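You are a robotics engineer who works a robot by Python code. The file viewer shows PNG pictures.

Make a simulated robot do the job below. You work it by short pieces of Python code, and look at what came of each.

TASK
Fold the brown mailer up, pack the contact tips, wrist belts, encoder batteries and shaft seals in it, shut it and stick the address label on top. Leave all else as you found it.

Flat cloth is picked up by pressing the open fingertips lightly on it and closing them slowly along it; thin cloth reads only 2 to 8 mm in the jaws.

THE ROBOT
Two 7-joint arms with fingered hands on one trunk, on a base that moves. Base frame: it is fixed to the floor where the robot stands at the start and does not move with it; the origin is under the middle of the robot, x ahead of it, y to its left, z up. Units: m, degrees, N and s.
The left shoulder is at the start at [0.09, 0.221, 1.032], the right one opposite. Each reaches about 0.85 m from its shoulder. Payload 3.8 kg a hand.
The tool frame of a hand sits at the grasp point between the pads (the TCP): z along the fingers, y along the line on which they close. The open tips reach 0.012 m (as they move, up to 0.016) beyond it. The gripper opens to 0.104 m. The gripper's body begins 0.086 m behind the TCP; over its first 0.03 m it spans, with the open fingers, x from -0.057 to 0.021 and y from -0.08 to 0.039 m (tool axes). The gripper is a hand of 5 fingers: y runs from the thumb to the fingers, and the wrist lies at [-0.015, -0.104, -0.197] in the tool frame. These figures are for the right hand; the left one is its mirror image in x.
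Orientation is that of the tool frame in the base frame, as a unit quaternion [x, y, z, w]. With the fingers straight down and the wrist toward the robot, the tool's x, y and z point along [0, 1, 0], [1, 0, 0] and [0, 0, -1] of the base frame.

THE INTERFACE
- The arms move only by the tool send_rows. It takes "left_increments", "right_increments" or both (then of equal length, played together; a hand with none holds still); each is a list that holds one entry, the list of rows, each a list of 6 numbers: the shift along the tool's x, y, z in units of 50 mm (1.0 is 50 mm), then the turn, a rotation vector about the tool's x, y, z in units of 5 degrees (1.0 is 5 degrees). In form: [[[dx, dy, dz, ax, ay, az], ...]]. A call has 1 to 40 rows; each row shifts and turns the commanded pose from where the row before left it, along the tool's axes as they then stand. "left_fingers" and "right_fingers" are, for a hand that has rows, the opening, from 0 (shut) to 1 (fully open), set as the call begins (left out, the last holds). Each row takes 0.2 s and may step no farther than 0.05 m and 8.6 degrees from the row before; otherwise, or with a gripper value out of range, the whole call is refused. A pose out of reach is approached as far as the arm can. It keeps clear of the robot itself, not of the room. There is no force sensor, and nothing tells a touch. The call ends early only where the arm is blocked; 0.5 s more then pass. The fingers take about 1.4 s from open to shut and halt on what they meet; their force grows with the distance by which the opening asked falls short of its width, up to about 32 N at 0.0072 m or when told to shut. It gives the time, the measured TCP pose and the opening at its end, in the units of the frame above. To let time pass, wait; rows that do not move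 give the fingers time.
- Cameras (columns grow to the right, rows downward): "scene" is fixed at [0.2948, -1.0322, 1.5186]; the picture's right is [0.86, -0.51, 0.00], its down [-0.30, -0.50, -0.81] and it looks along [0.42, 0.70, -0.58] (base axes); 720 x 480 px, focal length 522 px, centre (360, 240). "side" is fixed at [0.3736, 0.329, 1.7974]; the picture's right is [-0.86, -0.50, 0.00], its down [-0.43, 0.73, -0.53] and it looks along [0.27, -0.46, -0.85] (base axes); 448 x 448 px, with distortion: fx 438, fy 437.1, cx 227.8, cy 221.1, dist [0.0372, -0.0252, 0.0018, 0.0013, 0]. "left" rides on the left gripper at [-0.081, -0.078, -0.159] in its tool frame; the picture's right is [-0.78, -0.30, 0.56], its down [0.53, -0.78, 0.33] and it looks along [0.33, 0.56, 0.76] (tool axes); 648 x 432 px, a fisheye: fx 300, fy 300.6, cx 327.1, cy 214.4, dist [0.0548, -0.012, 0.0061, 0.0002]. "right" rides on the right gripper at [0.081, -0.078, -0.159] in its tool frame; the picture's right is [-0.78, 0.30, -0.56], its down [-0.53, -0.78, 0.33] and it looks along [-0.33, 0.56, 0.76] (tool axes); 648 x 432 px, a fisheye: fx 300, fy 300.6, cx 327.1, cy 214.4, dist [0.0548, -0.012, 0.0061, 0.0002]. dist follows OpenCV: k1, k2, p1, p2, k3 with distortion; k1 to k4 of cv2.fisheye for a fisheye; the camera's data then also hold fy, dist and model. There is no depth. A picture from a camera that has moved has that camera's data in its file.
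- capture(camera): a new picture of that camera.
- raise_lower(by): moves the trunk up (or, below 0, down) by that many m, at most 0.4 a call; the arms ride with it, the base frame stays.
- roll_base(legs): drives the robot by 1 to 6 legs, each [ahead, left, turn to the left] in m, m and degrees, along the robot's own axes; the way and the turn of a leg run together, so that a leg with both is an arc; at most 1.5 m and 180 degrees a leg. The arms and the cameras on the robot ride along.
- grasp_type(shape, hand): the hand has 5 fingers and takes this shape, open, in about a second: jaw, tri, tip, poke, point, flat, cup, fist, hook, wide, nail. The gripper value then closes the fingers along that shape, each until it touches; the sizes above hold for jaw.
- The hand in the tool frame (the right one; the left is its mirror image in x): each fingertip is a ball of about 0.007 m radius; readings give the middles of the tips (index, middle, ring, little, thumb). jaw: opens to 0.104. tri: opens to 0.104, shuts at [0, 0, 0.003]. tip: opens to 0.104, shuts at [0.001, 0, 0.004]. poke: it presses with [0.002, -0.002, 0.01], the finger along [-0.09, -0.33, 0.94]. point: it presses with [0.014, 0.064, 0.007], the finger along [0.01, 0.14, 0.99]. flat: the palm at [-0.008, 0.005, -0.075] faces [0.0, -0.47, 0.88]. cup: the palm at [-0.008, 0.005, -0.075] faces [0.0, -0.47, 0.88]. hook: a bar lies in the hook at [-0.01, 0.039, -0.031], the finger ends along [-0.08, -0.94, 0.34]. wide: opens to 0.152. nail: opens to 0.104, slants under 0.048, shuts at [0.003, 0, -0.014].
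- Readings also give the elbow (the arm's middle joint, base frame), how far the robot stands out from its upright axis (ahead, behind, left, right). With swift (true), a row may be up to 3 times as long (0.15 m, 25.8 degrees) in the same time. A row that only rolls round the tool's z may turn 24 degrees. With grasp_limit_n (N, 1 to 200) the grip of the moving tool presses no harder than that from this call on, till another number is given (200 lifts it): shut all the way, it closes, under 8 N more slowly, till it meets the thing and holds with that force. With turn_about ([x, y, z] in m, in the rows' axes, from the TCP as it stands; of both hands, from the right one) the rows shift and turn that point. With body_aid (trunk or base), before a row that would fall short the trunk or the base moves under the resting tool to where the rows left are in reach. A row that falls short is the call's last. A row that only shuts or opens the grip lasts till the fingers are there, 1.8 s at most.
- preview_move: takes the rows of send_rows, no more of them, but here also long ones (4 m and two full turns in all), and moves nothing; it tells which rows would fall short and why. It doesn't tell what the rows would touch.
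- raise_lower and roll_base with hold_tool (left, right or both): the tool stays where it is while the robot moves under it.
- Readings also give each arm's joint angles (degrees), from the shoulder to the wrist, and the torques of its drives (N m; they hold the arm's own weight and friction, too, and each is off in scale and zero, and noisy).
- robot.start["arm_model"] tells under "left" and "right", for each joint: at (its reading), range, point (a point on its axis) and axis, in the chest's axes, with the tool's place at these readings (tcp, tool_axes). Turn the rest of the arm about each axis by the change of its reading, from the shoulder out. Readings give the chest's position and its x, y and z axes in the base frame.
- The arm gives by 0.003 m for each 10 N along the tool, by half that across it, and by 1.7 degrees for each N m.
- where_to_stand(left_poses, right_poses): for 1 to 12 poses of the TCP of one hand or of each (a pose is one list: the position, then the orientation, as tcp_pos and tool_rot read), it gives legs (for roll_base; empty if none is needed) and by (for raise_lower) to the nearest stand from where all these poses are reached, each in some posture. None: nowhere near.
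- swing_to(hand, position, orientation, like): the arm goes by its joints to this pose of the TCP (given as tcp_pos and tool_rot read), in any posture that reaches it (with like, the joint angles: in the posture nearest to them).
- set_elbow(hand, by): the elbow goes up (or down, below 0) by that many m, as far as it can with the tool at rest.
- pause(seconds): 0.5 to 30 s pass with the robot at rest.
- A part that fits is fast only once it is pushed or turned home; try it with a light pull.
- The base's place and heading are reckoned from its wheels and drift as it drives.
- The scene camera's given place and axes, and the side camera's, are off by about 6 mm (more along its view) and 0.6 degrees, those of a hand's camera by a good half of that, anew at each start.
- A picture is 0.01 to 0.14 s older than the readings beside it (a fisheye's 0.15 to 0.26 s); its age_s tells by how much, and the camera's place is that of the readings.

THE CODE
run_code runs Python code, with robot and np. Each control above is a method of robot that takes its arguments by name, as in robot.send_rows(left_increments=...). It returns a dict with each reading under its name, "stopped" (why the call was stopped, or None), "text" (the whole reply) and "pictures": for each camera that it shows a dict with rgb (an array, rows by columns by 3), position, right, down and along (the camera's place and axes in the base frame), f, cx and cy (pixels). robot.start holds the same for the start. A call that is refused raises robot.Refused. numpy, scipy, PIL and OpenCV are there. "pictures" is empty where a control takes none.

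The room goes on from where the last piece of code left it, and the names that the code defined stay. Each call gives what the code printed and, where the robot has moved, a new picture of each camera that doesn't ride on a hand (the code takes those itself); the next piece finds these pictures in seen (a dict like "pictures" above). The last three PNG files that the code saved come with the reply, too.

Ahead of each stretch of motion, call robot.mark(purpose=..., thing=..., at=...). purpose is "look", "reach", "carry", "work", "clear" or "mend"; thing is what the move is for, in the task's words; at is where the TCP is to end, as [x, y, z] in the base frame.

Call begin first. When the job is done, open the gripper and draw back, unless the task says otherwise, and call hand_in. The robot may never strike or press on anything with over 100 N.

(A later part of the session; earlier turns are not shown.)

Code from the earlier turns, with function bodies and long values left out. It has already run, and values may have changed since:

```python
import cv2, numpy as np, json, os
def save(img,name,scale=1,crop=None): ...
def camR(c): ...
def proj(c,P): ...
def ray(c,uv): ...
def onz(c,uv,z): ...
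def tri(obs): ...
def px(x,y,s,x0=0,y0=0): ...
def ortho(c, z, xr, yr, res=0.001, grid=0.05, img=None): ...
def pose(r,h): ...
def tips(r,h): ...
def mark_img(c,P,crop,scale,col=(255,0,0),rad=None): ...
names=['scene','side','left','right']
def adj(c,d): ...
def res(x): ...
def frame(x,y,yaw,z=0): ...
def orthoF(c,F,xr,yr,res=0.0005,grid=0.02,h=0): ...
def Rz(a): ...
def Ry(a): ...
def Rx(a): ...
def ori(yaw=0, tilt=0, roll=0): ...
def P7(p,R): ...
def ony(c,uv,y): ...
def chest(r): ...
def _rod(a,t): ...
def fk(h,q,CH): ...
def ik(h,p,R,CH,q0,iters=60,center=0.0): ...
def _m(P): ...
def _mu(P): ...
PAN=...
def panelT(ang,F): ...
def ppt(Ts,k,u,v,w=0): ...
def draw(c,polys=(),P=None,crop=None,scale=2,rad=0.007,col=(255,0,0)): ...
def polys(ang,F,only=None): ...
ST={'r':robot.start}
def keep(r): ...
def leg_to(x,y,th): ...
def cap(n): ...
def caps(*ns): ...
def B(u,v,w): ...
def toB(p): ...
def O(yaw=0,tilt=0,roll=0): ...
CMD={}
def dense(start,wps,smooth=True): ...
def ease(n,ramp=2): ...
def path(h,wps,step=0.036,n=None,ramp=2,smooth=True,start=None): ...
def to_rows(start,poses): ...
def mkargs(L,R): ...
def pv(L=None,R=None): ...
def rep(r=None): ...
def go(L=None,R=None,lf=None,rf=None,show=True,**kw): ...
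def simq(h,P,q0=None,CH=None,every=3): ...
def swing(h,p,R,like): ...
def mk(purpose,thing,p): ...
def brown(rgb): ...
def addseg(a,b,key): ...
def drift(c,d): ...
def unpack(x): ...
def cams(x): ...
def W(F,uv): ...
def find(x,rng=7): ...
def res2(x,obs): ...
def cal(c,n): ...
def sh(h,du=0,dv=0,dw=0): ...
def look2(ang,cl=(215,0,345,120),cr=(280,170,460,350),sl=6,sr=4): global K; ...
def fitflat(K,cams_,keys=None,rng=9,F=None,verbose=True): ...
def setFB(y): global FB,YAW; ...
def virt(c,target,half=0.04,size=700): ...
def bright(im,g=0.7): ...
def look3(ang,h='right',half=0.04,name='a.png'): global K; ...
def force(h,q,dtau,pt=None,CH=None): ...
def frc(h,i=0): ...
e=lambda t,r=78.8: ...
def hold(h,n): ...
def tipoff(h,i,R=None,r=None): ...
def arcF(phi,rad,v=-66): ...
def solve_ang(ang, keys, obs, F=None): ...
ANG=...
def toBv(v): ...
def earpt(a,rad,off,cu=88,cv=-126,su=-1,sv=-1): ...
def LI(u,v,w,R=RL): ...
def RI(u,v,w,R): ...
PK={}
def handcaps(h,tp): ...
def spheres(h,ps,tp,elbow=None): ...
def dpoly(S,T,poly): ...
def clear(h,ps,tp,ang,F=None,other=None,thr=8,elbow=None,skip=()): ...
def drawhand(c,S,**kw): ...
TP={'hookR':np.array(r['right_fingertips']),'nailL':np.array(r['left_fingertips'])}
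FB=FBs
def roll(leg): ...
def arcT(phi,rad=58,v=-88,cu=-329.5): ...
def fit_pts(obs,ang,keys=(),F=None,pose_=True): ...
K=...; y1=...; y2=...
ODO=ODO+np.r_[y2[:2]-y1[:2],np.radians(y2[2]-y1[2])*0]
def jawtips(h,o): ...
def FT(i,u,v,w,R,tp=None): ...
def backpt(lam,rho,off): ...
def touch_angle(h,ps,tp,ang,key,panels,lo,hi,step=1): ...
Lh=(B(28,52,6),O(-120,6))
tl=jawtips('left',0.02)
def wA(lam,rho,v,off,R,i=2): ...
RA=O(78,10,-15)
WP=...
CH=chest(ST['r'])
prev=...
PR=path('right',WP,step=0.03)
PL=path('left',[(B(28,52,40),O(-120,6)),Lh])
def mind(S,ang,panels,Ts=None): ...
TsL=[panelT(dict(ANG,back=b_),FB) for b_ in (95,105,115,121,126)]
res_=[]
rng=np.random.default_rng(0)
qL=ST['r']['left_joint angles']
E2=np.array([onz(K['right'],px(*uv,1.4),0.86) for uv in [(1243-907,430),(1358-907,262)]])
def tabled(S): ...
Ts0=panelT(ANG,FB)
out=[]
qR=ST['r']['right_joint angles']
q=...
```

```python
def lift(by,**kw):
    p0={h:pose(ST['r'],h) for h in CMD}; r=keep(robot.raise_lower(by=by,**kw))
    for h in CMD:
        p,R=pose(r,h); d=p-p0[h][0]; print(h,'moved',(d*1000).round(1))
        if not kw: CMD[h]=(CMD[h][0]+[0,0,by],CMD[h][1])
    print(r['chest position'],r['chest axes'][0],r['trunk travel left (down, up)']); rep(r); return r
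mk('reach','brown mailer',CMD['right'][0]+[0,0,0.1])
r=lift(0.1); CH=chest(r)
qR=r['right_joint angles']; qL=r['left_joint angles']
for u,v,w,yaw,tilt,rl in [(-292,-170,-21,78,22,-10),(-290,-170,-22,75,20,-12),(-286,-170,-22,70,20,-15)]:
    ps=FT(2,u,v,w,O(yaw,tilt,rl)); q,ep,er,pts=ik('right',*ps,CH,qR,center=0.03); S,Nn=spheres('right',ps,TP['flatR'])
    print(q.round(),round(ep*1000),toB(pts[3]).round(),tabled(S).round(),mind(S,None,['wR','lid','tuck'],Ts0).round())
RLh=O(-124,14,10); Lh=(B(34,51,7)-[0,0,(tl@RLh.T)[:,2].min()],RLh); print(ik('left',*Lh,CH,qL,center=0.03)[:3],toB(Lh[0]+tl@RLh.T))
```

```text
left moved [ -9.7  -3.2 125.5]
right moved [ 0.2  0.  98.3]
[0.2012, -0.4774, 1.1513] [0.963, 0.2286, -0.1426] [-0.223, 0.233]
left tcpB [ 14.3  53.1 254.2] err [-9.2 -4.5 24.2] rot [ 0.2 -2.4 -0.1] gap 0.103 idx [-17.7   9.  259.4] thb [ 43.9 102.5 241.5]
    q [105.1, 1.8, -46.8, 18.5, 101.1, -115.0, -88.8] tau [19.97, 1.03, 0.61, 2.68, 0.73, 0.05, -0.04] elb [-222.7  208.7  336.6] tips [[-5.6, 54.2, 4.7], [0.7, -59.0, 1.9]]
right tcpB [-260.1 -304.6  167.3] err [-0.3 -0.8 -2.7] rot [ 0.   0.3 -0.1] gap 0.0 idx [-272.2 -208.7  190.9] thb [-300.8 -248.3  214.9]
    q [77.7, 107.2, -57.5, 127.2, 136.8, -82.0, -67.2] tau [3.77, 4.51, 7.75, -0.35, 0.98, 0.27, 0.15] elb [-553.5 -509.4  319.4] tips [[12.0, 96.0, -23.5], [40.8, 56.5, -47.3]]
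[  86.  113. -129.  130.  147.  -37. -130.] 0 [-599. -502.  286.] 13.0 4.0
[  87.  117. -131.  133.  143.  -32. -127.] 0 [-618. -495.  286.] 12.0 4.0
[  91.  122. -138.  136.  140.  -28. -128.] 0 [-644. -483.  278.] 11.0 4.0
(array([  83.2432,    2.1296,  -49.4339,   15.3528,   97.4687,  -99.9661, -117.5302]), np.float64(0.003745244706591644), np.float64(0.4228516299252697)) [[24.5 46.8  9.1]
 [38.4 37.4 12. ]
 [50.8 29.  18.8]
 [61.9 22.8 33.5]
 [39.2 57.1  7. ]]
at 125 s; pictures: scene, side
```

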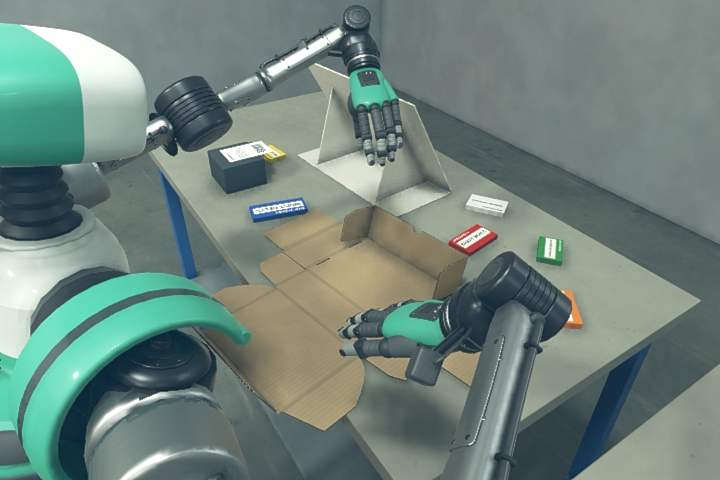

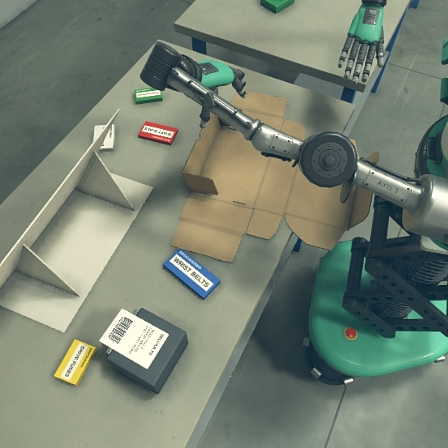

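```python
CMD['left']=pose(ST['r'],'left'); CMD['right']=(CMD['right'][0]+[0,0,-0.0015],CMD['right'][1])
shL=fk('left',qL,CH)[2][1]; print(toB(shL))
TsL=[panelT(dict(ANG,back=b_),FB) for b_ in (95,105,113,119,123)]
def evalH(x_):
    u,v,yaw,tilt,rl=x_; R=O(yaw,tilt,rl); ps=(B(u,v,7)-[0,0,(tl@R.T)[:,2].min()],R)
    S,Nn=spheres('left',ps,tl); S[Nn=='wr',3]=0.043; S[Nn=='cam',3]=0.021
    dw=np.linalg.norm(ps[0]+R@np.array([.015,-.104,-.197])-shL)*1000
    return mind(S,None,['front','eFL'],TsL[0]),min(mind(S,None,['back','lid','wL','tuck','eBL'],T_) for T_ in TsL),dw,ps
from scipy.optimize import differential_evolution
def cost(x_):
    d1,d2,dw,_=evalH(x_); return -min(d1+4,d2)+max(0,dw-628)
o=differential_evolution(cost,[(-10,60),(0,105),(-140,-80),(0,45),(-30,35)],maxiter=25,popsize=12,seed=1,polish=False)
print(o.x.round(),evalH(o.x)[:3]); Lh=evalH(o.x)[3]; print(ik('left',*Lh,CH,qL,center=0.03)[:3],toB(Lh[0]+tl@Lh[1].T))
print(clear('left',Lh,tl,dict(ANG,back=123),thr=10))
```

```text
[-512.   218.5  283.9]
[  51.   21. -131.   13.   25.] (np.float64(12.355085342574228), np.float64(16.04986699768544), np.float64(627.6274701310576))
(array([  82.15  ,    0.7839,  -47.0794,   15.5838,   98.3102,  -96.0778, -132.3743]), np.float64(0.003966498866438628), np.float64(0.41695056878909975)) [[41.6 17.5  7.1]
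 [53.2  7.4 14.2]
 [62.8 -1.  24.7]
 [69.8 -5.9 42.2]
 [57.7 25.9  7. ]]
base:idxD0,midD7,thb-1 table:thb1
at 125 s; pictures: none, as the robot has not moved
```

```python
def cost(x_):
    d1,d2,dw,_=evalH(x_); return -min(d1+4,d2)+max(0,dw-612)
o=differential_evolution(cost,[(-10,42),(-20,105),(-140,-80),(0,45),(-30,40)],maxiter=30,popsize=12,seed=1,polish=False)
print(o.x.round(),evalH(o.x)[:3]); Lh=evalH(o.x)[3]; print(ik('left',*Lh,CH,qL,center=0.03)[:3],toB(Lh[0]+tl@Lh[1].T))
RA=O(78,20,-10)
WP=[FT(2,-291,-215,60,O(84,12,-6)),FT(2,-291,-207,-10,RA),FT(2,-291,-198,-22,RA),FT(2,-289,-170,-22,RA),wA(8,202,-170,12,RA),wA(25,196,-172,12,O(77,15,-10)),wA(45,190,-173,11,O(73,8,-7)),wA(65,185,-173,10,O(68,0,-4)),wA(84,175,-168,9,O(60,-6,0)),
    wA(93,130,-130,9,O(48,-12,0)),wA(96,85,-90,9,O(40,-15,0)),wA(103,68,-72,9,O(36,-15,0)),wA(114,65,-68,9,O(36,-15,0)),wA(126,64,-68,9,O(36,-15,0))]
q=qR; prev=CMD['right']
for ps in WP:
    for s_ in path('right',[ps],start=prev): q,ep,er,pts=ik('right',*s_,CH,q,center=0.03)
    prev=ps; t=touch_angle('right',ps,TP['flatR'],ANG,'back',['back','lid','wR','eBR','tuck'],-3,140)
    print(q.round(),'%.1f'%(ep*1000),toB(pts[3]).round(),t and (int(t[0]),t[1],str(t[2])),clear('right',ps,TP['flatR'],dict(ANG,back=t[0]+1 if t else 0),other=(Lh,tl),elbow=pts[3]))
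Lup=(Lh[0]+[0,0,0.045],Lh[1])
PR=path('right',WP,step=0.032); PL=path('left',[(B(20,40,140),O(-122,12,10)),Lup,Lh]); print(len(PR)); pv(PL,PR[:40]);
```

```text
[  42.  -13. -137.   13.   38.] (np.float64(6.947775819116586), np.float64(12.189463217066539), np.float64(611.9256915444777))
(array([  73.751 ,    5.1355,  -44.2574,   32.1937,  100.8599,  -91.7444, -137.9875]), np.float64(1.3909846672228009e-06), np.float64(0.0002883887773806478)) [[ 32.9 -16.7   7. ]
 [ 42.1 -26.4  17.5]
 [ 48.9 -33.8  30.7]
 [ 52.4 -36.3  49.6]
 [ 49.6  -9.8   8.5]]
[  87.  127. -103.  136.  132.  -60. -100.] 0.0 [-652. -477.  307.] None 
[  94.  122. -129.  128.  137.  -47. -120.] 0.0 [-640. -485.  274.] None 
[  95.  120. -133.  128.  137.  -44. -121.] 0.0 [-632. -489.  270.] None 
[  94.  117. -134.  131.  136.  -38. -119.] 0.0 [-619. -494.  271.] (-2, 'wR', 'rngD') wR:rngD0,litD5
[  90.  122. -125.  136.  134.  -42. -113.] 0.0 [-637. -486.  285.] (9, 'wR', 'rngD') wR:rngD3,litD4
[  87.  126. -107.  143.  131.  -46.  -96.] 3.4 [-650. -478.  305.] (25, 'wR', 'rngD') wR:rngD1,litD4
[ 84. 120. -84. 143. 130. -52. -70.] 10.6 [-621. -492.  316.] (45, 'wR', 'rngD') wR:rngD3,litD6
[ 84. 108. -66. 141. 120. -61. -39.] 0.0 [-562. -510.  312.] (64, 'wR', 'rngD') wR:rngP7,rngD1,litD6
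[ 82.  89. -57. 131. 110. -73. -17.] 0.0 [-471. -515.  291.] (85, 'wR', 'litD') wR:rngD6,litD1
[ 81.  74. -61. 133.  91. -78.  11.] 0.0 [-398. -496.  267.] (94, 'wR', 'litD') wR:rngD4,litD2
[ 82.  62. -69. 134.  78. -81.  31.] 0.0 [-346. -467.  249.] (96, 'lid', 'rngD') back:rngD2 lid:rngD1,litD2 wR:litD2
[ 82.  57. -73. 132.  72. -81.  39.] 0.0 [-324. -450.  241.] (103, 'back', 'rngD') back:midD7,rngD1,litD7 lid:rngD7,litD6
[ 83.  55. -74. 130.  72. -80.  38.] 0.0 [-318. -445.  241.] (114, 'back', 'rngD') back:midD5,rngD1
[ 83.  54. -75. 127.  71. -79.  37.] 0.0 [-315. -442.  240.] (126, 'back', 'rngD') back:midD3,rngD1
27
right hand would fall short: row 14, 15, 16, 17, 22, 23, 24, 25 (row 14: joint 4 at its end (1 is at the shoulder); short by 0.018 m and 2.0 degrees; another posture of the arm reaches the last pose; with body_aid the robot looks for a place from which the rows are in reach)
left fingertips at the last pose, as now bent (base frame): [[0.74, -0.397, 0.879], [0.748, -0.408, 0.89], [0.758, -0.413, 0.904], [0.762, -0.409, 0.927], [0.818, -0.316, 0.865]]
right fingertips at the last pose, as now bent (base frame): [[0.663, -0.405, 0.92], [0.685, -0.413, 0.913], [0.697, -0.433, 0.919], [0.702, -0.462, 0.936], [0.62, -0.409, 0.952]]
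at 125 s; pictures: scene, side
```

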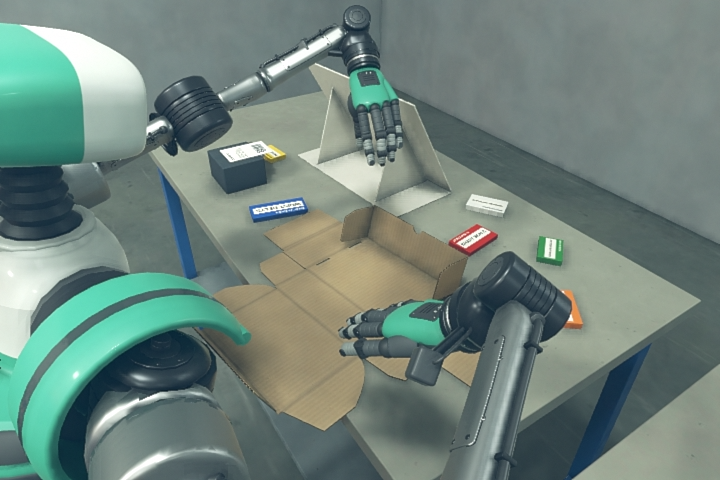

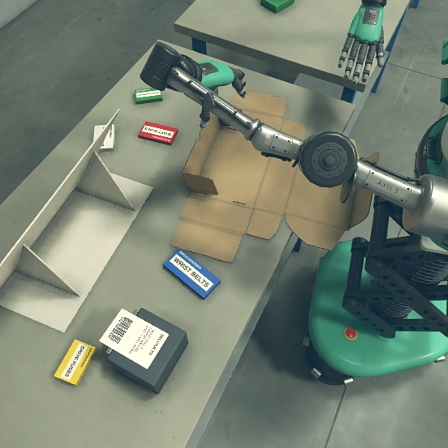

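```python
WP=[FT(2,-291,-215,60,O(84,12,-6)),FT(2,-291,-207,-10,RA),FT(2,-291,-198,-22,RA),FT(2,-289,-170,-22,RA),wA(8,202,-171,12,O(82,20,-8)),wA(25,194,-174,12,O(90,17,-2)),wA(45,188,-176,11,O(90,10,0)),wA(65,183,-176,10,O(80,2,0)),wA(84,175,-172,9,O(62,-6,0)),
    wA(93,130,-132,9,O(50,-12,0)),wA(96,85,-90,9,O(42,-16,0)),wA(103,68,-72,9,O(38,-16,0)),wA(114,65,-68,9,O(36,-15,0)),wA(126,64,-68,9,O(36,-15,0))]
Lp=(Lh[0]-[0,0,0.008],Lh[1])
PR=path('right',WP,step=0.032); PL=path('left',[(B(20,30,150),O(-125,12,15)),Lup,Lp]); x=pv(PL,PR[:40])
if 'every' in x['text']:
    PL=path('left',[(B(20,30,150),O(-125,12,15)),Lup],n=10); PL+=path('left',[Lp],n=5,start=Lup)
    PR=path('right',WP[:4],n=13)
    mk('reach','brown mailer',WP[3][0])
    r=go(PL,PR,lf=0.03); TP['jawLc']=np.array(r['left_fingertips'])
    K=caps(*names); print(fitflat(K,['scene','side'],rng=8,keys=lambda A,k:A[0]<85))
    save(np.hstack([draw(K['left'],polys(ANG,FB),P=tips(r,'left'),scale=1.4),draw(K['right'],polys(ANG,FB),P=tips(r,'right'),scale=1.4)]),'a.png')
```

```text
every row is in reach
["left joints allow a turn about the tool's z of: [40.0, -90.0]", "right joints allow a turn about the tool's z of: [50.0, -130.0]"]
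left tcpB [ 42.3 -13.1   9.7] err [ 0.8 -0.1  5.1] rot [-0.1 -0.5 -0.3] gap 0.0095 idx [47.4  0.9  9.2] thb [ 52.2 -10.7  12.3]
    q [75.3, 6.8, -51.8, 32.4, 108.1, -89.8, -139.1] tau [14.63, -0.97, -0.71, 1.77, -0.15, -0.64, 0.23] elb [-234.5  232.4  184.7] tips [[-5.6, -12.1, -6.6], [5.5, -9.0, -0.8]]
right tcpB [-329.6 -248.2  -83.4] err [ 0.  -1.2 -1.3] rot [-0.   0.1 -0.3] gap 0.0 idx [-332.8 -163.4  -31.4] thb [-371.7 -201.2  -27.6]
    q [83.0, 113.9, -126.0, 131.6, 144.8, -34.7, -126.1] tau [0.52, 2.56, 5.12, 3.96, 0.74, -0.44, 0.13] elb [-599.  -499.9  293.7] tips [[12.0, 96.0, -23.5], [40.8, 56.5, -47.3]]
fit [ 0.7363 -0.3583 11.5622] 43 mad 0.5
[ 0.7363 -0.3583 11.5622]
at 130 s; pictures: scene, side, a.png
```

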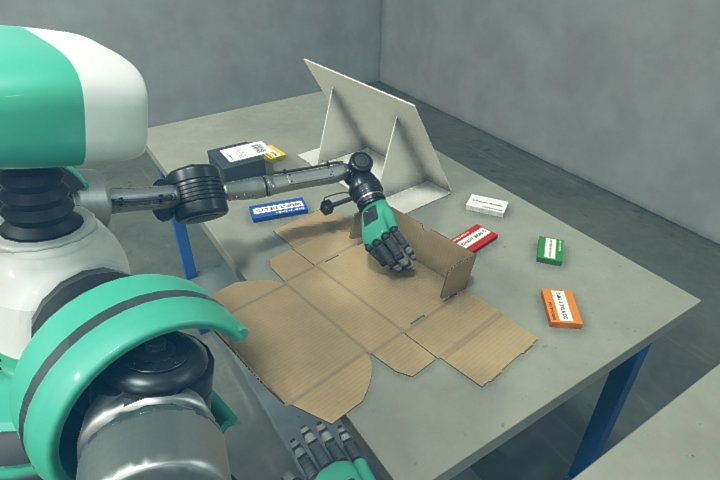

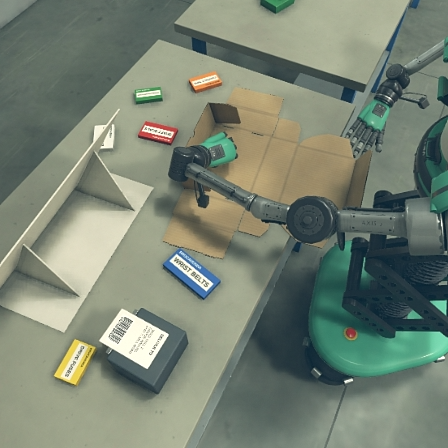

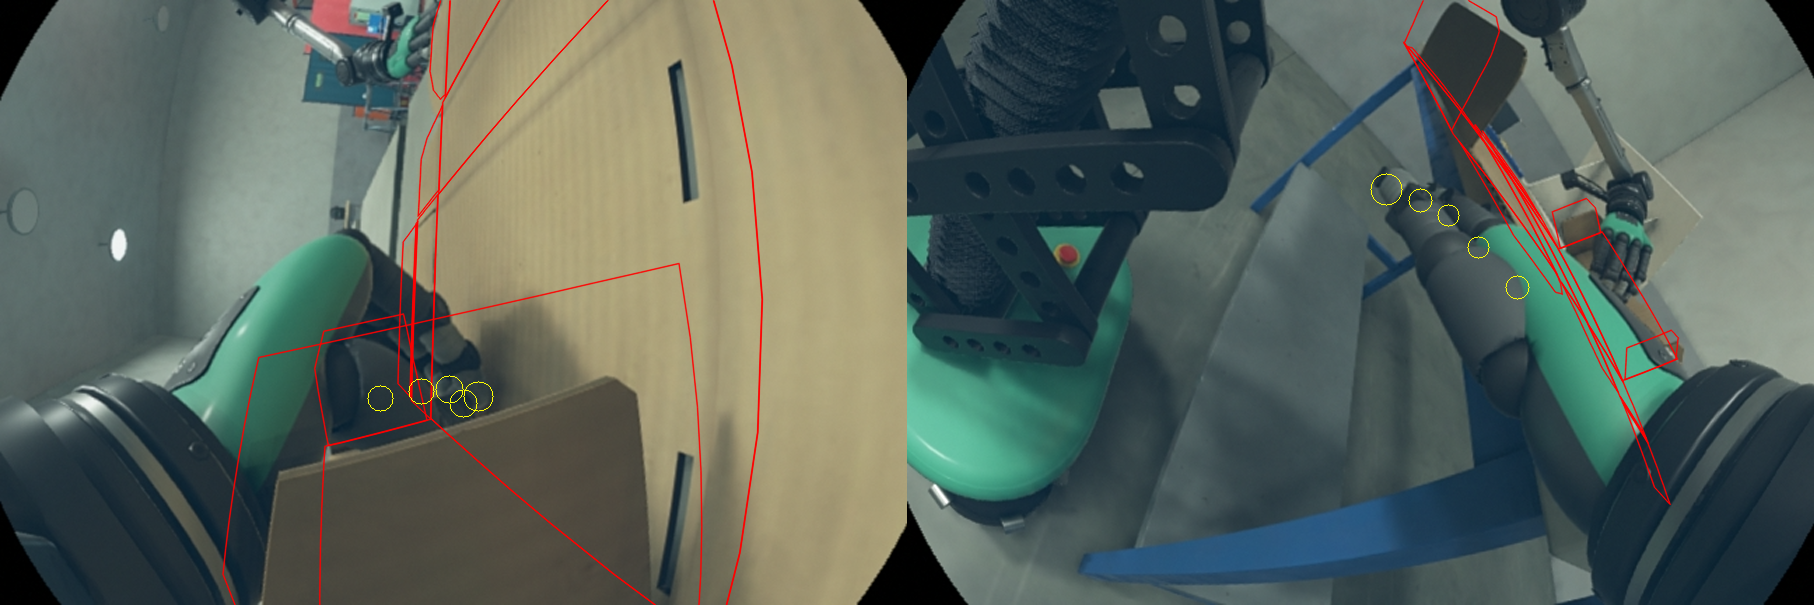

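```python
Fo=FB.copy()
y,_=fit_pts([(K['side'],'iL',80,292,(163,241)),(K['side'],'iL',-80,292,(225,257)),(K['scene'],'iR',80,-292,(538,339)),(K['scene'],'iR',-80,-292,(482,386)),(K['scene'],'eBR',-146,-205,(412,377))],ANG)
setFB(fitflat(K,['scene','side'],rng=8,keys=lambda A,k:A[0]<85,F=frame(*y,0.862))); rep()
print('blue',toB(PK['blue']).round().tolist(),'orange',toB(PK['orange'][3]),'stand',toB([0.888,-0.183,0.86]),'edge',toB(E2)); print(toB(tips(ST['r'],'right')),toB(tips(ST['r'],'left')),TP['jawLc']*1000)
save(draw(K['scene'],polys(ANG,FB),P=tips(ST['r'],'right'),crop=(200,170,580,470),scale=3.5),'a.png')
save(draw(K['side'],polys(ANG,FB),crop=(140,70,400,290),scale=4),'b.png')
```

```text
[ 0.7526 -0.3555 11.8647] [-0.6  0.4 -0.3  2.4  0.9 -1.1  0.1  1.9  0.2  0.4]
fit [ 0.7546 -0.3545 11.4936] 139 mad 0.26
left tcpB [23.7 -9.   9.7] err [ 0.8 -0.1  5.1] rot [-0.1 -0.5 -0.3] gap 0.0095 idx [28.6  5.1  9.2] thb [33.7 -6.4 12.3]
    q [75.3, 6.8, -51.8, 32.4, 108.1, -89.8, -139.1] tau [14.63, -0.97, -0.71, 1.77, -0.15, -0.64, 0.23] elb [-257.5  231.3  184.7] tips [[-5.6, -12.1, -6.6], [5.5, -9.0, -0.8]]
right tcpB [-343.7 -251.   -83.4] err [ 0.1 -1.2 -1.3] rot [-0.   0.1 -0.3] gap 0.0 idx [-348.5 -166.3  -31.4] thb [-386.7 -204.8  -27.6]
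    q [83.0, 113.9, -126.0, 131.6, 144.8, -34.7, -126.1] tau [0.52, 2.56, 5.12, 3.96, 0.74, -0.44, 0.13] elb [-608.3 -507.7  293.7] tips [[12.0, 96.0, -23.5], [40.8, 56.5, -47.3]]
blue [[48.0, 345.0, 8.0], [24.0, 295.0, 14.0], [-95.0, 344.0, 16.0], [-72.0, 394.0, 12.0]] orange [ 115.1 -293.3   13.5] stand [164.9 141.5  -2. ] edge [[-295.  -340.1   -2. ]
 [-273.1 -195.7   -2. ]]
[[-348.5 -166.3  -31.4]
 [-325.  -159.6  -27.4]
 [-304.  -173.5  -23.3]
 [-288.7 -201.9  -14. ]
 [-386.7 -204.8  -27.6]] [[ 28.6   5.1   9.2]
 [ 28.7 -15.4  16.8]
 [ 31.6 -29.4  27.4]
 [ 35.7 -32.6  47.8]
 [ 33.7  -6.4  12.3]] [[ -5.6 -12.1  -6.6]
 [ 10.7   1.   -0.3]
 [ 26.8   8.6   0.6]
 [ 43.5  10.5 -12. ]
 [  5.5  -9.   -0.8]]
at 130 s; pictures: a.png, b.png
```

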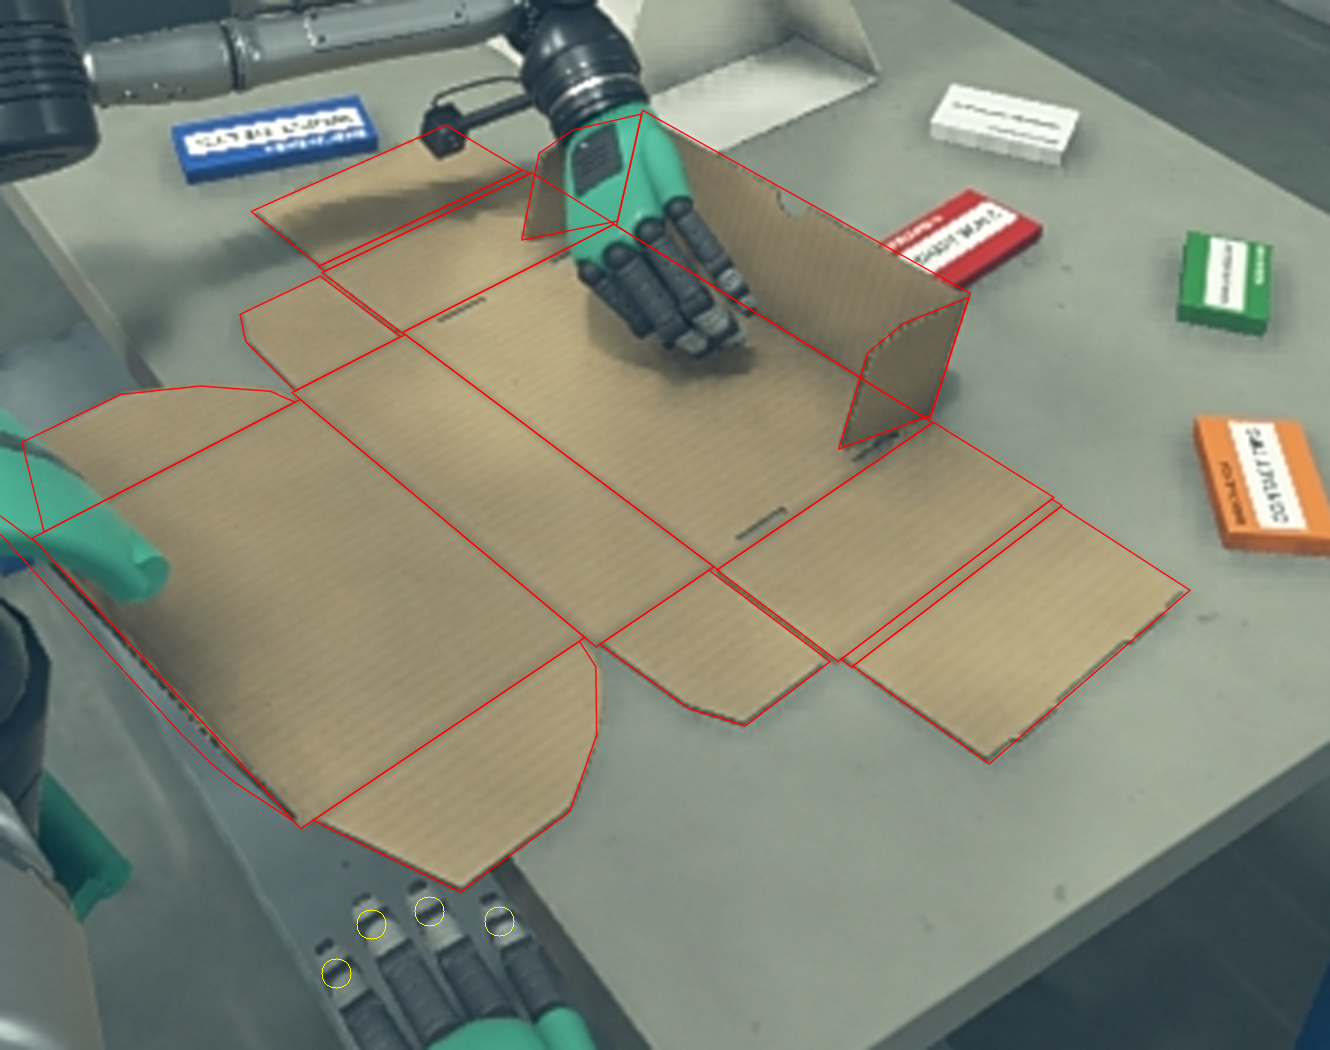

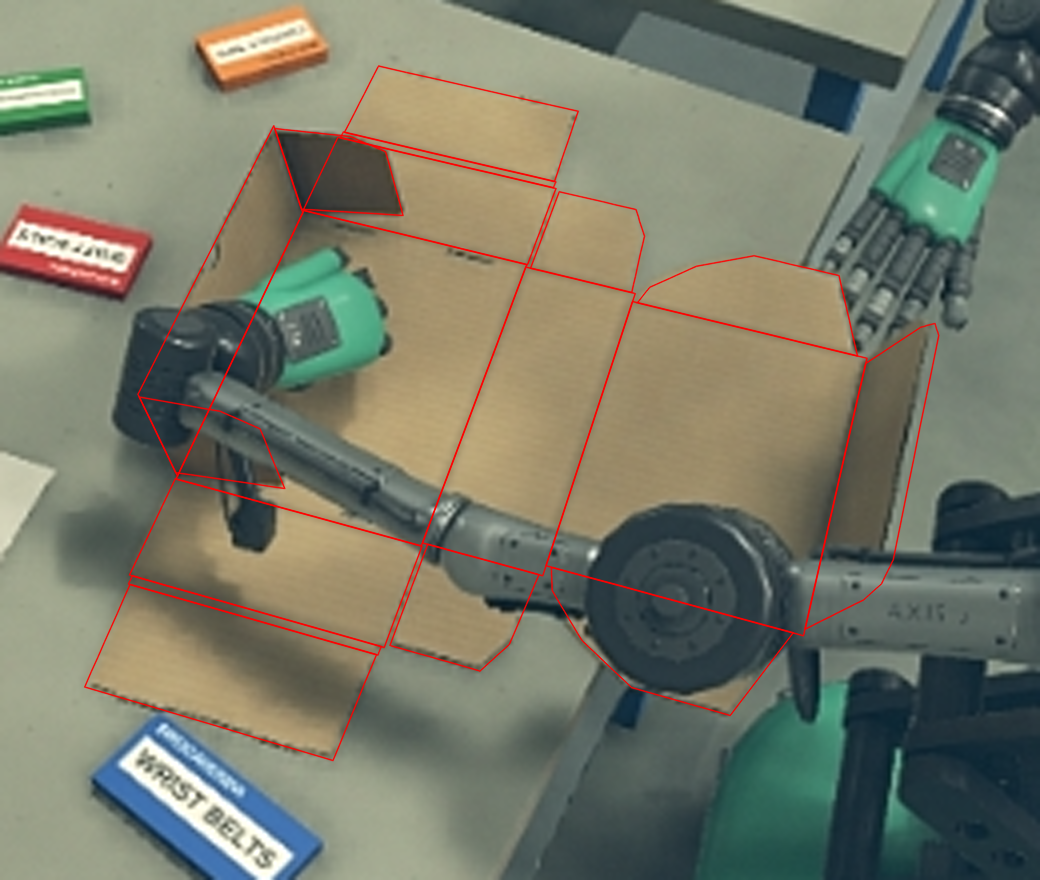

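```python
ANG['tuck']=70
TsL=[panelT(dict(ANG,back=b_),FB) for b_ in (45,60,75,90,102,112,118,123)]
tlo=jawtips('left',1.0)
def evalH(x_,full=False):
    u,v,yaw,tilt,rl=x_; R=O(yaw,tilt,rl); ps=(B(u,v,7)-[0,0,(tlo@R.T)[:3,2].min()],R)
    wr=ps[0]+R@np.array([.015,-.104,-.197]); S,Nn=spheres('left',ps,tlo,wr+(shL-wr)*0.5+FB[:3,1]*0.03); S[Nn=='wr',3]=0.043; S[Nn=='cam',3]=0.021; S[Nn=='fore',3]=0.028
    return mind(S,None,['front'],TsL[0]),mind(S,None,['eFL'],TsL[0]),min(mind(S,None,['back','lid','wL','tuck','eBL'],T_) for T_ in TsL),np.linalg.norm(wr-shL)*1000,toB(ps[0]+tlo@R.T),ps
def cost(x_):
    d0,d1,d2,dw,T_,_=evalH(x_); return -min(d0+3,d1+6,d2)+max(0,dw-610)+2*max(0,7-T_[4,2])+0.1*max(0,T_[:3,1].mean()-80)+max(0,T_[:3,1].max()-110)+0.3*abs(T_[0,2]-T_[1,2])
o=differential_evolution(cost,[(0,55),(110,165),(-115,-75),(-8,4),(-15,15)],maxiter=20,popsize=10,seed=1,polish=False)
e_=evalH(o.x); print(o.x.round(),e_[:5]); Lh=e_[5]; q,ep,er,pts=ik('left',*Lh,CH,qL,center=0.03); print(q.round(),ep,toB(pts[3]))
print(clear('left',Lh,tlo,dict(ANG,back=123),thr=10))
```

```text
[  48.  139. -100.    1.    4.] (np.float64(6.378428656149106), np.float64(-2.54344106154125), np.float64(3.066350713142299), np.float64(608.8247474589966), array([[ 31.3,  82.2,   7. ],
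       [ 48.1,  79.2,   7.1],
       [ 64.3,  75.3,  12.3],
       [ 78.4,  76.1,  32.2],
       [ 58.3, 198.3,   7. ]]))
[ 80.  16. -52.  35.  91. -89. -91.] 3.52673519220421e-07 [-259.1  280.   209.5]
base:idxD0,midD0,rngD5 front:litD6 eFL:idxP9,palm-3 wL:wl3 sL:thb-1 rL:thb4 iL:thb10 table:thb0
at 130 s; pictures: none, as the robot has not moved
```

```python
Lup=(Lh[0]+[0,0,0.04],Lh[1]); Lp=(Lh[0]-[0,0,0.0085],Lh[1])
PL=path('left',[(B(18,-5,60),O(-133,12,34)),(B(25,50,125),O(-115,6,18)),(B(44,130,120),O(-101,1,5)),Lup],n=14); PL+=path('left',[Lp],n=5,start=Lup)
for i,ps in enumerate(PL[:15]): print(i,clear('left',ps,jawtips('left',min(1,(i+1)/7)),ANG,thr=6),end='|')
RA=CMD['right'][1]
W0=FT(2,-303,-146,-29,RA); print(clear('right',W0,TP['flatR'],ANG),tabled(spheres('right',W0,TP['flatR'])[0]))
PR=hold('right',10)+path('right',[FT(2,-304,-165,-28,RA),W0],n=5)
WP=[wA(4,216,-152,16,RA),wA(12,205,-164,13,O(82,20,-8)),wA(25,194,-172,12,O(88,17,-2)),wA(45,188,-176,11,O(88,10,0)),wA(65,183,-176,10,O(80,2,0)),wA(84,175,-172,9,O(62,-6,0)),
    wA(93,130,-130,9,O(50,-12,0)),wA(96,85,-80,9,O(42,-16,0)),wA(103,68,-50,9,O(36,-16,0)),wA(114,65,-45,9,O(34,-15,0)),wA(125,64,-45,9,O(34,-15,0))]
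for ps in WP:
    t=touch_angle('right',ps,TP['flatR'],ANG,'back',['back','lid','wR','eBR','tuck'],-3,140); print(t and (int(t[0]),t[1],str(t[2])),round(tabled(spheres('right',ps,TP['flatR'])[0])),end=' ')
x=pv(PL,PR[10:]+path('right',WP,step=0.032,start=W0))
if 'every' in x['text']:
    mk('mend','brown mailer',Lp[0])
    r=go(PL,PR,lf=1.0); frc('left'); TP['jawL']=np.array(r['left_fingertips']); print(toB(tips(r,'left')))
    K=caps(*names); print(fitflat(K,['scene','side'],rng=8,keys=lambda A,k:A[0]<85))
    save(draw(K['scene'],polys(ANG,FB),P=tips(ST['r'],'right'),crop=(200,130,580,470),scale=2.5),'a.png')
```

```text
0 base:idxD3,thb2|1 |2 |3 |4 |5 |6 |7 |8 |9 |10 |11 |12 |13 |14 |wR:litP4,litD1 12.14877885951144
(6, 'wR', 'litD') 12 (14, 'wR', 'litD') 31 (26, 'wR', 'rngD') 66 (45, 'wR', 'rngD') 118 (65, 'wR', 'rngD') 153 (84, 'wR', 'rngD') 163 (94, 'wR', 'litD') 120 (96, 'lid', 'litD') 74 (103, 'back', 'rngD') 57 (114, 'back', 'rngD') 52 (125, 'back', 'rngD') 47 every row is in reach
["left joints allow a turn about the tool's z of: [0.0, -210.0]", "right joints allow a turn about the tool's z of: [40.0, -130.0]"]
left tcpB [ 48.  139.8   9.7] err [0.5 0.5 8.5] rot [-0.7 -0.4 -0.1] gap 0.0937 idx [31.6 84.2  7.3] thb [ 59.4 198.8   7.1]
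    q [81.1, 17.6, -58.7, 35.5, 98.1, -86.7, -91.3] tau [12.3, 0.84, -0.81, 1.11, -0.72, -0.02, -0.08] elb [-257.9  283.5  213.4] tips [[-6.3, 57.5, 3.2], [0.5, -60.2, 1.3]]
right tcpB [-343.4 -223.4  -89.4] err [-1.2  0.3 -0.3] rot [-0.1  0.2 -0.2] gap 0.0 idx [-348.3 -138.6  -37.5] thb [-386.3 -177.2  -33.6]
    q [83.5, 109.5, -129.2, 133.2, 144.8, -28.3, -126.0] tau [1.02, 2.42, 4.92, 4.41, 0.61, -0.47, 0.17] elb [-586.7 -516.4  286.6] tips [[12.0, 96.0, -23.5], [40.8, 56.5, -47.3]]
left F~ [3.4 3.  8. ]
[[ 31.6  84.2   7.3]
 [ 48.3  78.9   8.7]
 [ 63.3  75.7  13.3]
 [ 79.   77.2  33.6]
 [ 59.4 198.8   7.1]]
fit [ 0.7546 -0.3546 11.4886] 126 mad 0.27
[ 0.7546 -0.3546 11.4886]
at 135 s; pictures: scene, side, a.png
```

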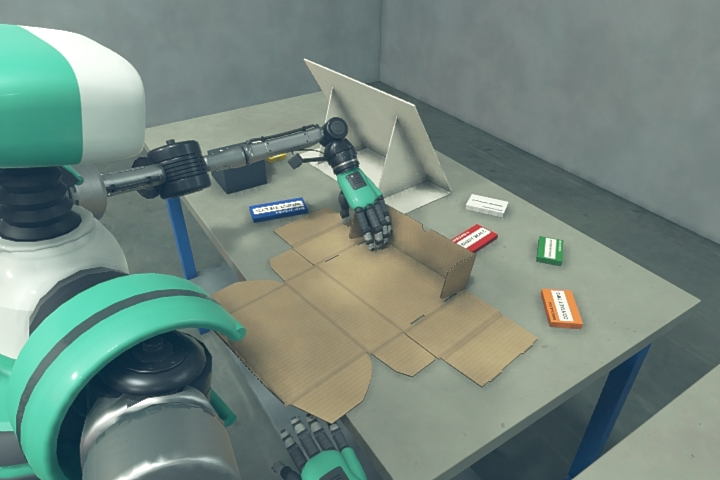

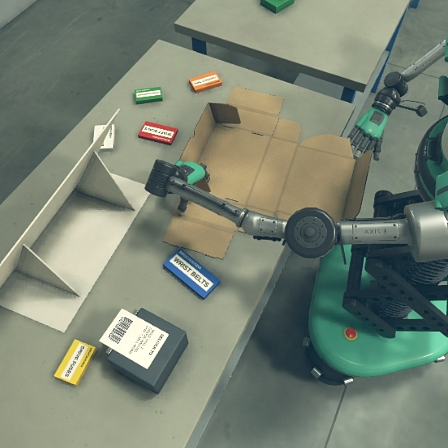

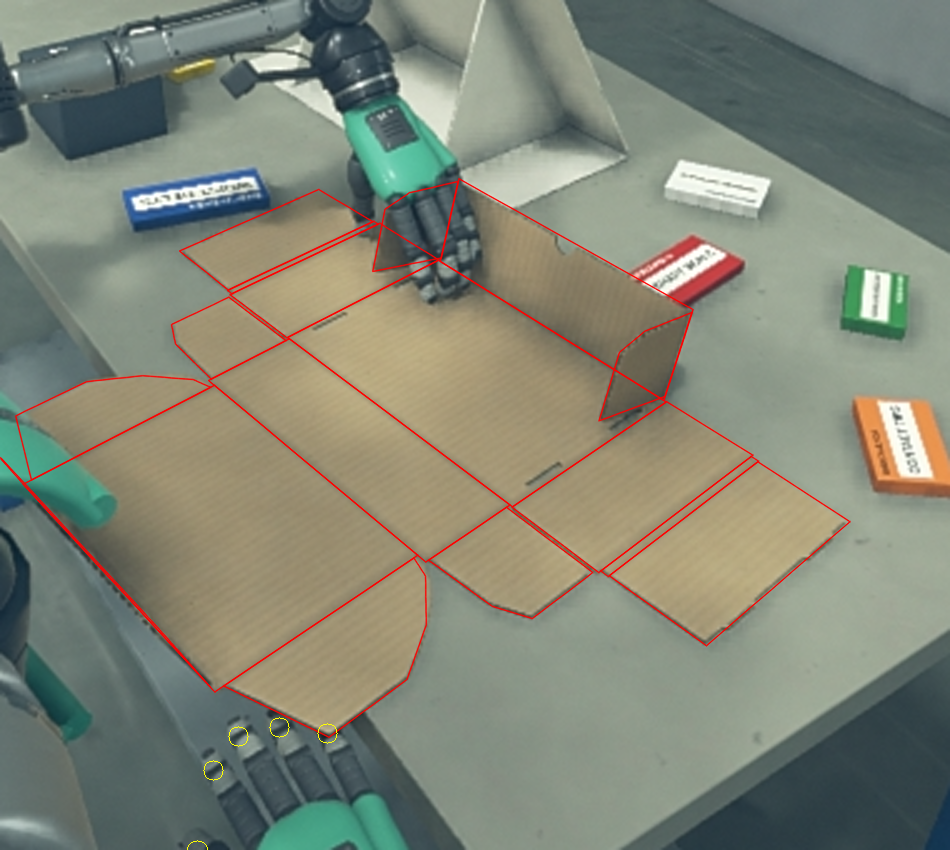

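```python
mk('work','brown mailer',WP[3][0])
r=go(path('left',[sh('left',0,0,-3)],n=2),path('right',WP[:4],step=0.028)); print(toB(tips(r,'right')))
K=caps(*names); print(fitflat(K,['scene','side'],rng=8,keys=lambda A,k:abs(A[0])<85))
A2=dict(ANG,back=32,lid=12)
save(np.hstack([draw(K['scene'],polys(A2,FB),P=tips(r,'right'),crop=(180,130,580,470),scale=2.4),draw(K['side'],polys(A2,FB),crop=(140,40,400,312),scale=3)]),'a.png')
```

```text
["left joints allow a turn about the tool's z of: [0.0, -210.0]", "right joints allow a turn about the tool's z of: [40.0, -150.0]"]
left tcpB [ 48.7 138.8  10.2] err [ 1.2 -0.5 12. ] rot [-0.5 -0.7  0.1] gap 0.0915 idx [32.6 83.2  7.6] thb [ 58.4 195.6   8.6]
    q [81.0, 17.8, -58.7, 35.9, 97.9, -86.5, -91.0] tau [8.96, 0.41, -2.18, 0.21, -1.08, -0.29, -0.2] elb [-257.8  286.4  216.5] tips [[-6.3, 57.5, 3.2], [-0.5, -57.6, 0.5]]
right tcpB [-263.3 -267.2   86.7] err [-1.1 -0.3  1.2] rot [-0.2  0.3 -0.3] gap 0.0 idx [-271.5 -176.2  126.3] thb [-301.9 -218.   143.1]
    q [83.3, 105.6, -81.1, 129.4, 134.8, -65.2, -74.7] tau [4.31, 2.76, 8.12, 0.84, 1.4, 0.74, 0.13] elb [-557.2 -519.9  299.2] tips [[12.0, 96.0, -23.5], [40.8, 56.5, -47.3]]
[[-271.5 -176.2  126.3]
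 [-249.  -166.1  124.4]
 [-226.  -177.   127.3]
 [-206.5 -203.6  131.7]
 [-301.9 -218.   143.1]]
fit [ 0.7569 -0.3552 12.1703] 54 mad 0.51
[ 0.7569 -0.3552 12.1703]
at 138 s; pictures: scene, side, a.png
```

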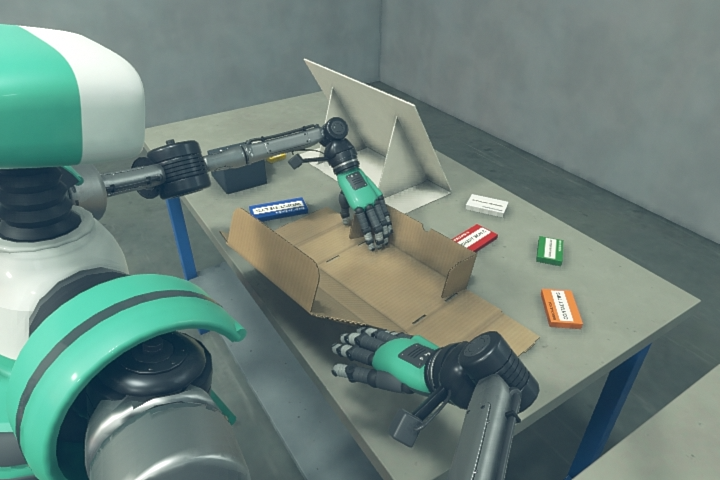

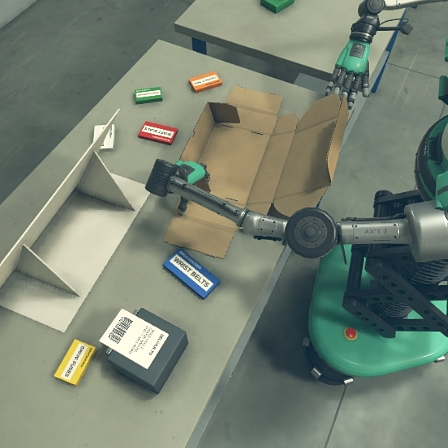

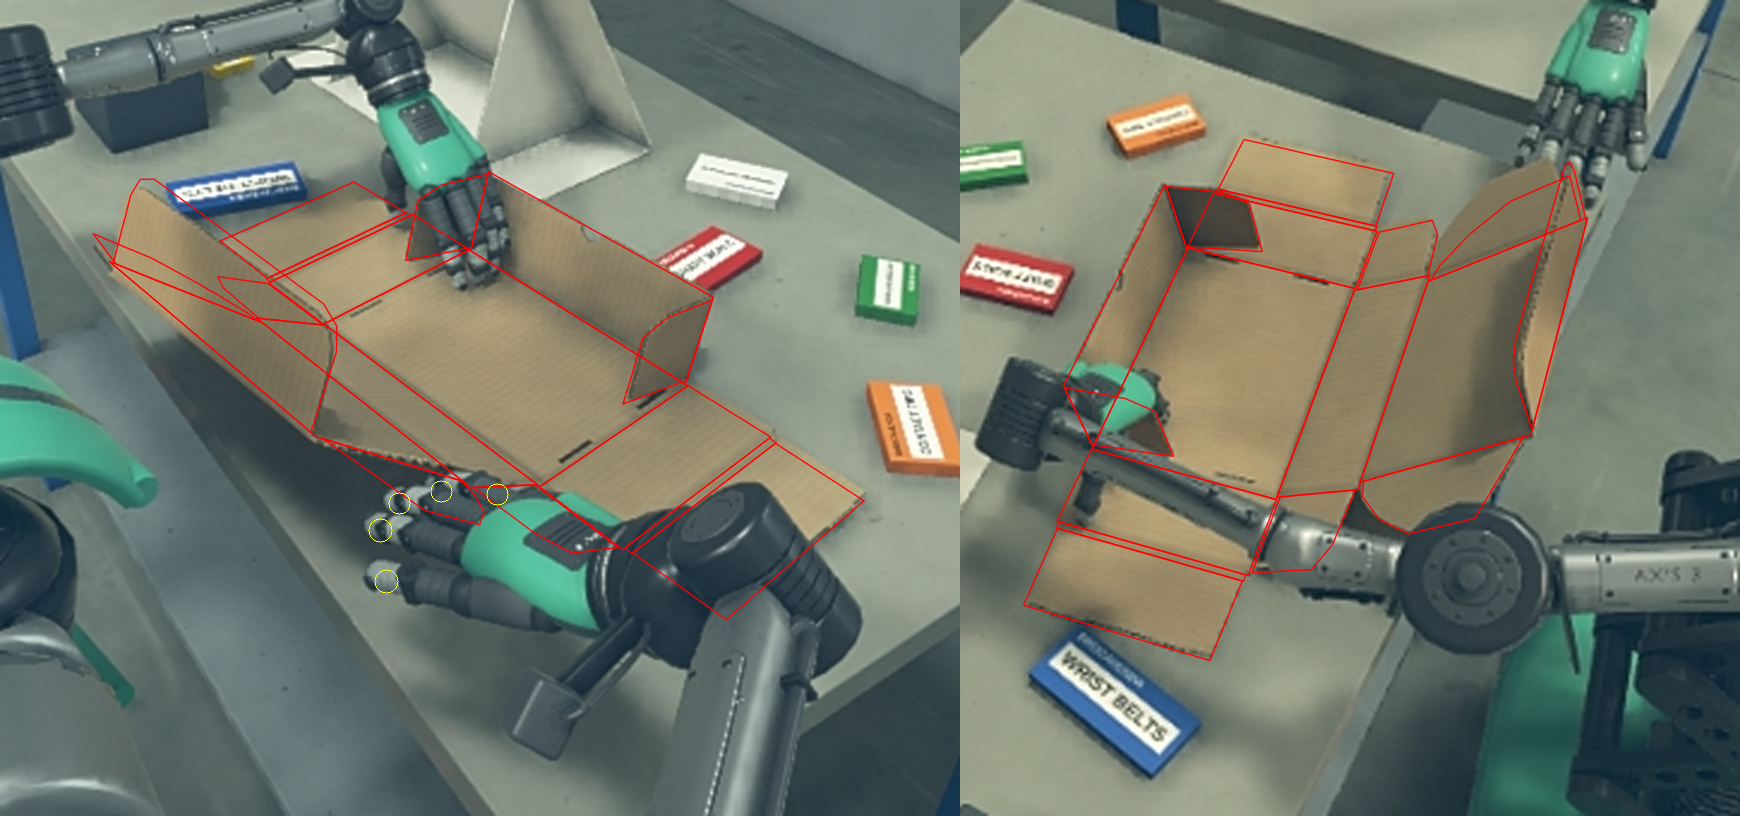

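```python
WP2=[wA(63,183,-168,10,O(78,2,0)),wA(82,172,-158,9,O(60,-6,0)),wA(92,130,-110,9,O(48,-12,0)),wA(96,88,-55,9,O(40,-16,0)),wA(103,68,-15,9,O(34,-16,0)),wA(114,65,-8,9,O(32,-15,0)),wA(125,64,-8,9,O(32,-15,0))]
P=path('right',WP2,step=0.028); x=pv(None,P)
if 'every' in x['text']:
    mk('work','brown mailer',WP2[-1][0])
    r=go(None,P+[P[-1]]*2); print(toB(tips(r,'right')))
    K=caps(*names); y=fitflat(K,['scene','side'],rng=14,keys=lambda A,k:abs(A[0])<85)
    A2=dict(ANG,back=120)
    save(np.hstack([draw(K['scene'],polys(A2,frame(*y,0.862)),P=tips(r,'right'),crop=(220,80,580,420),scale=2.4),draw(K['side'],polys(A2,frame(*y,0.862)),crop=(140,20,380,292),scale=3)]),'a.png')
```

```text
every row is in reach
["right joints allow a turn about the tool's z of: [150.0, -190.0]"]
left tcpB [ 48.4 138.5  10.1] err [ 0.9 -0.8 11.9] rot [-0.5 -0.7  0.2] gap 0.0931 idx [32.5 82.9  7.5] thb [ 58.2 195.5   8. ]
    q [81.1, 18.2, -58.6, 36.8, 98.0, -86.5, -90.5] tau [9.45, 0.54, -1.6, -0.1, -1.2, -0.5, -0.19] elb [-259.3  289.   212. ] tips [[-6.3, 57.5, 3.2], [-0.4, -57.8, 1.0]]
right tcpB [-159.9  -32.9   61.3] err [-1.8 -0.4  0.8] rot [ 0.2 -0.5 -0.4] gap 0.0 idx [-82.   29.1  60. ] thb [-124.7   36.8   92.9]
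    q [87.6, 40.3, -79.8, 120.2, 67.5, -82.2, 49.3] tau [11.19, 1.29, 8.33, 0.58, -0.35, 0.52, 0.11] elb [-278.  -388.6  238.6] tips [[12.0, 96.0, -23.5], [40.8, 56.5, -47.3]]
[[ -82.    29.1   60. ]
 [ -62.5   15.1   54. ]
 [ -61.    -6.    58.2]
 [ -64.7  -37.7   75.7]
 [-124.7   36.8   92.9]]
fit [ 0.7558 -0.3555 11.8663] 53 mad 0.24
at 145 s; pictures: scene, side, a.png
```

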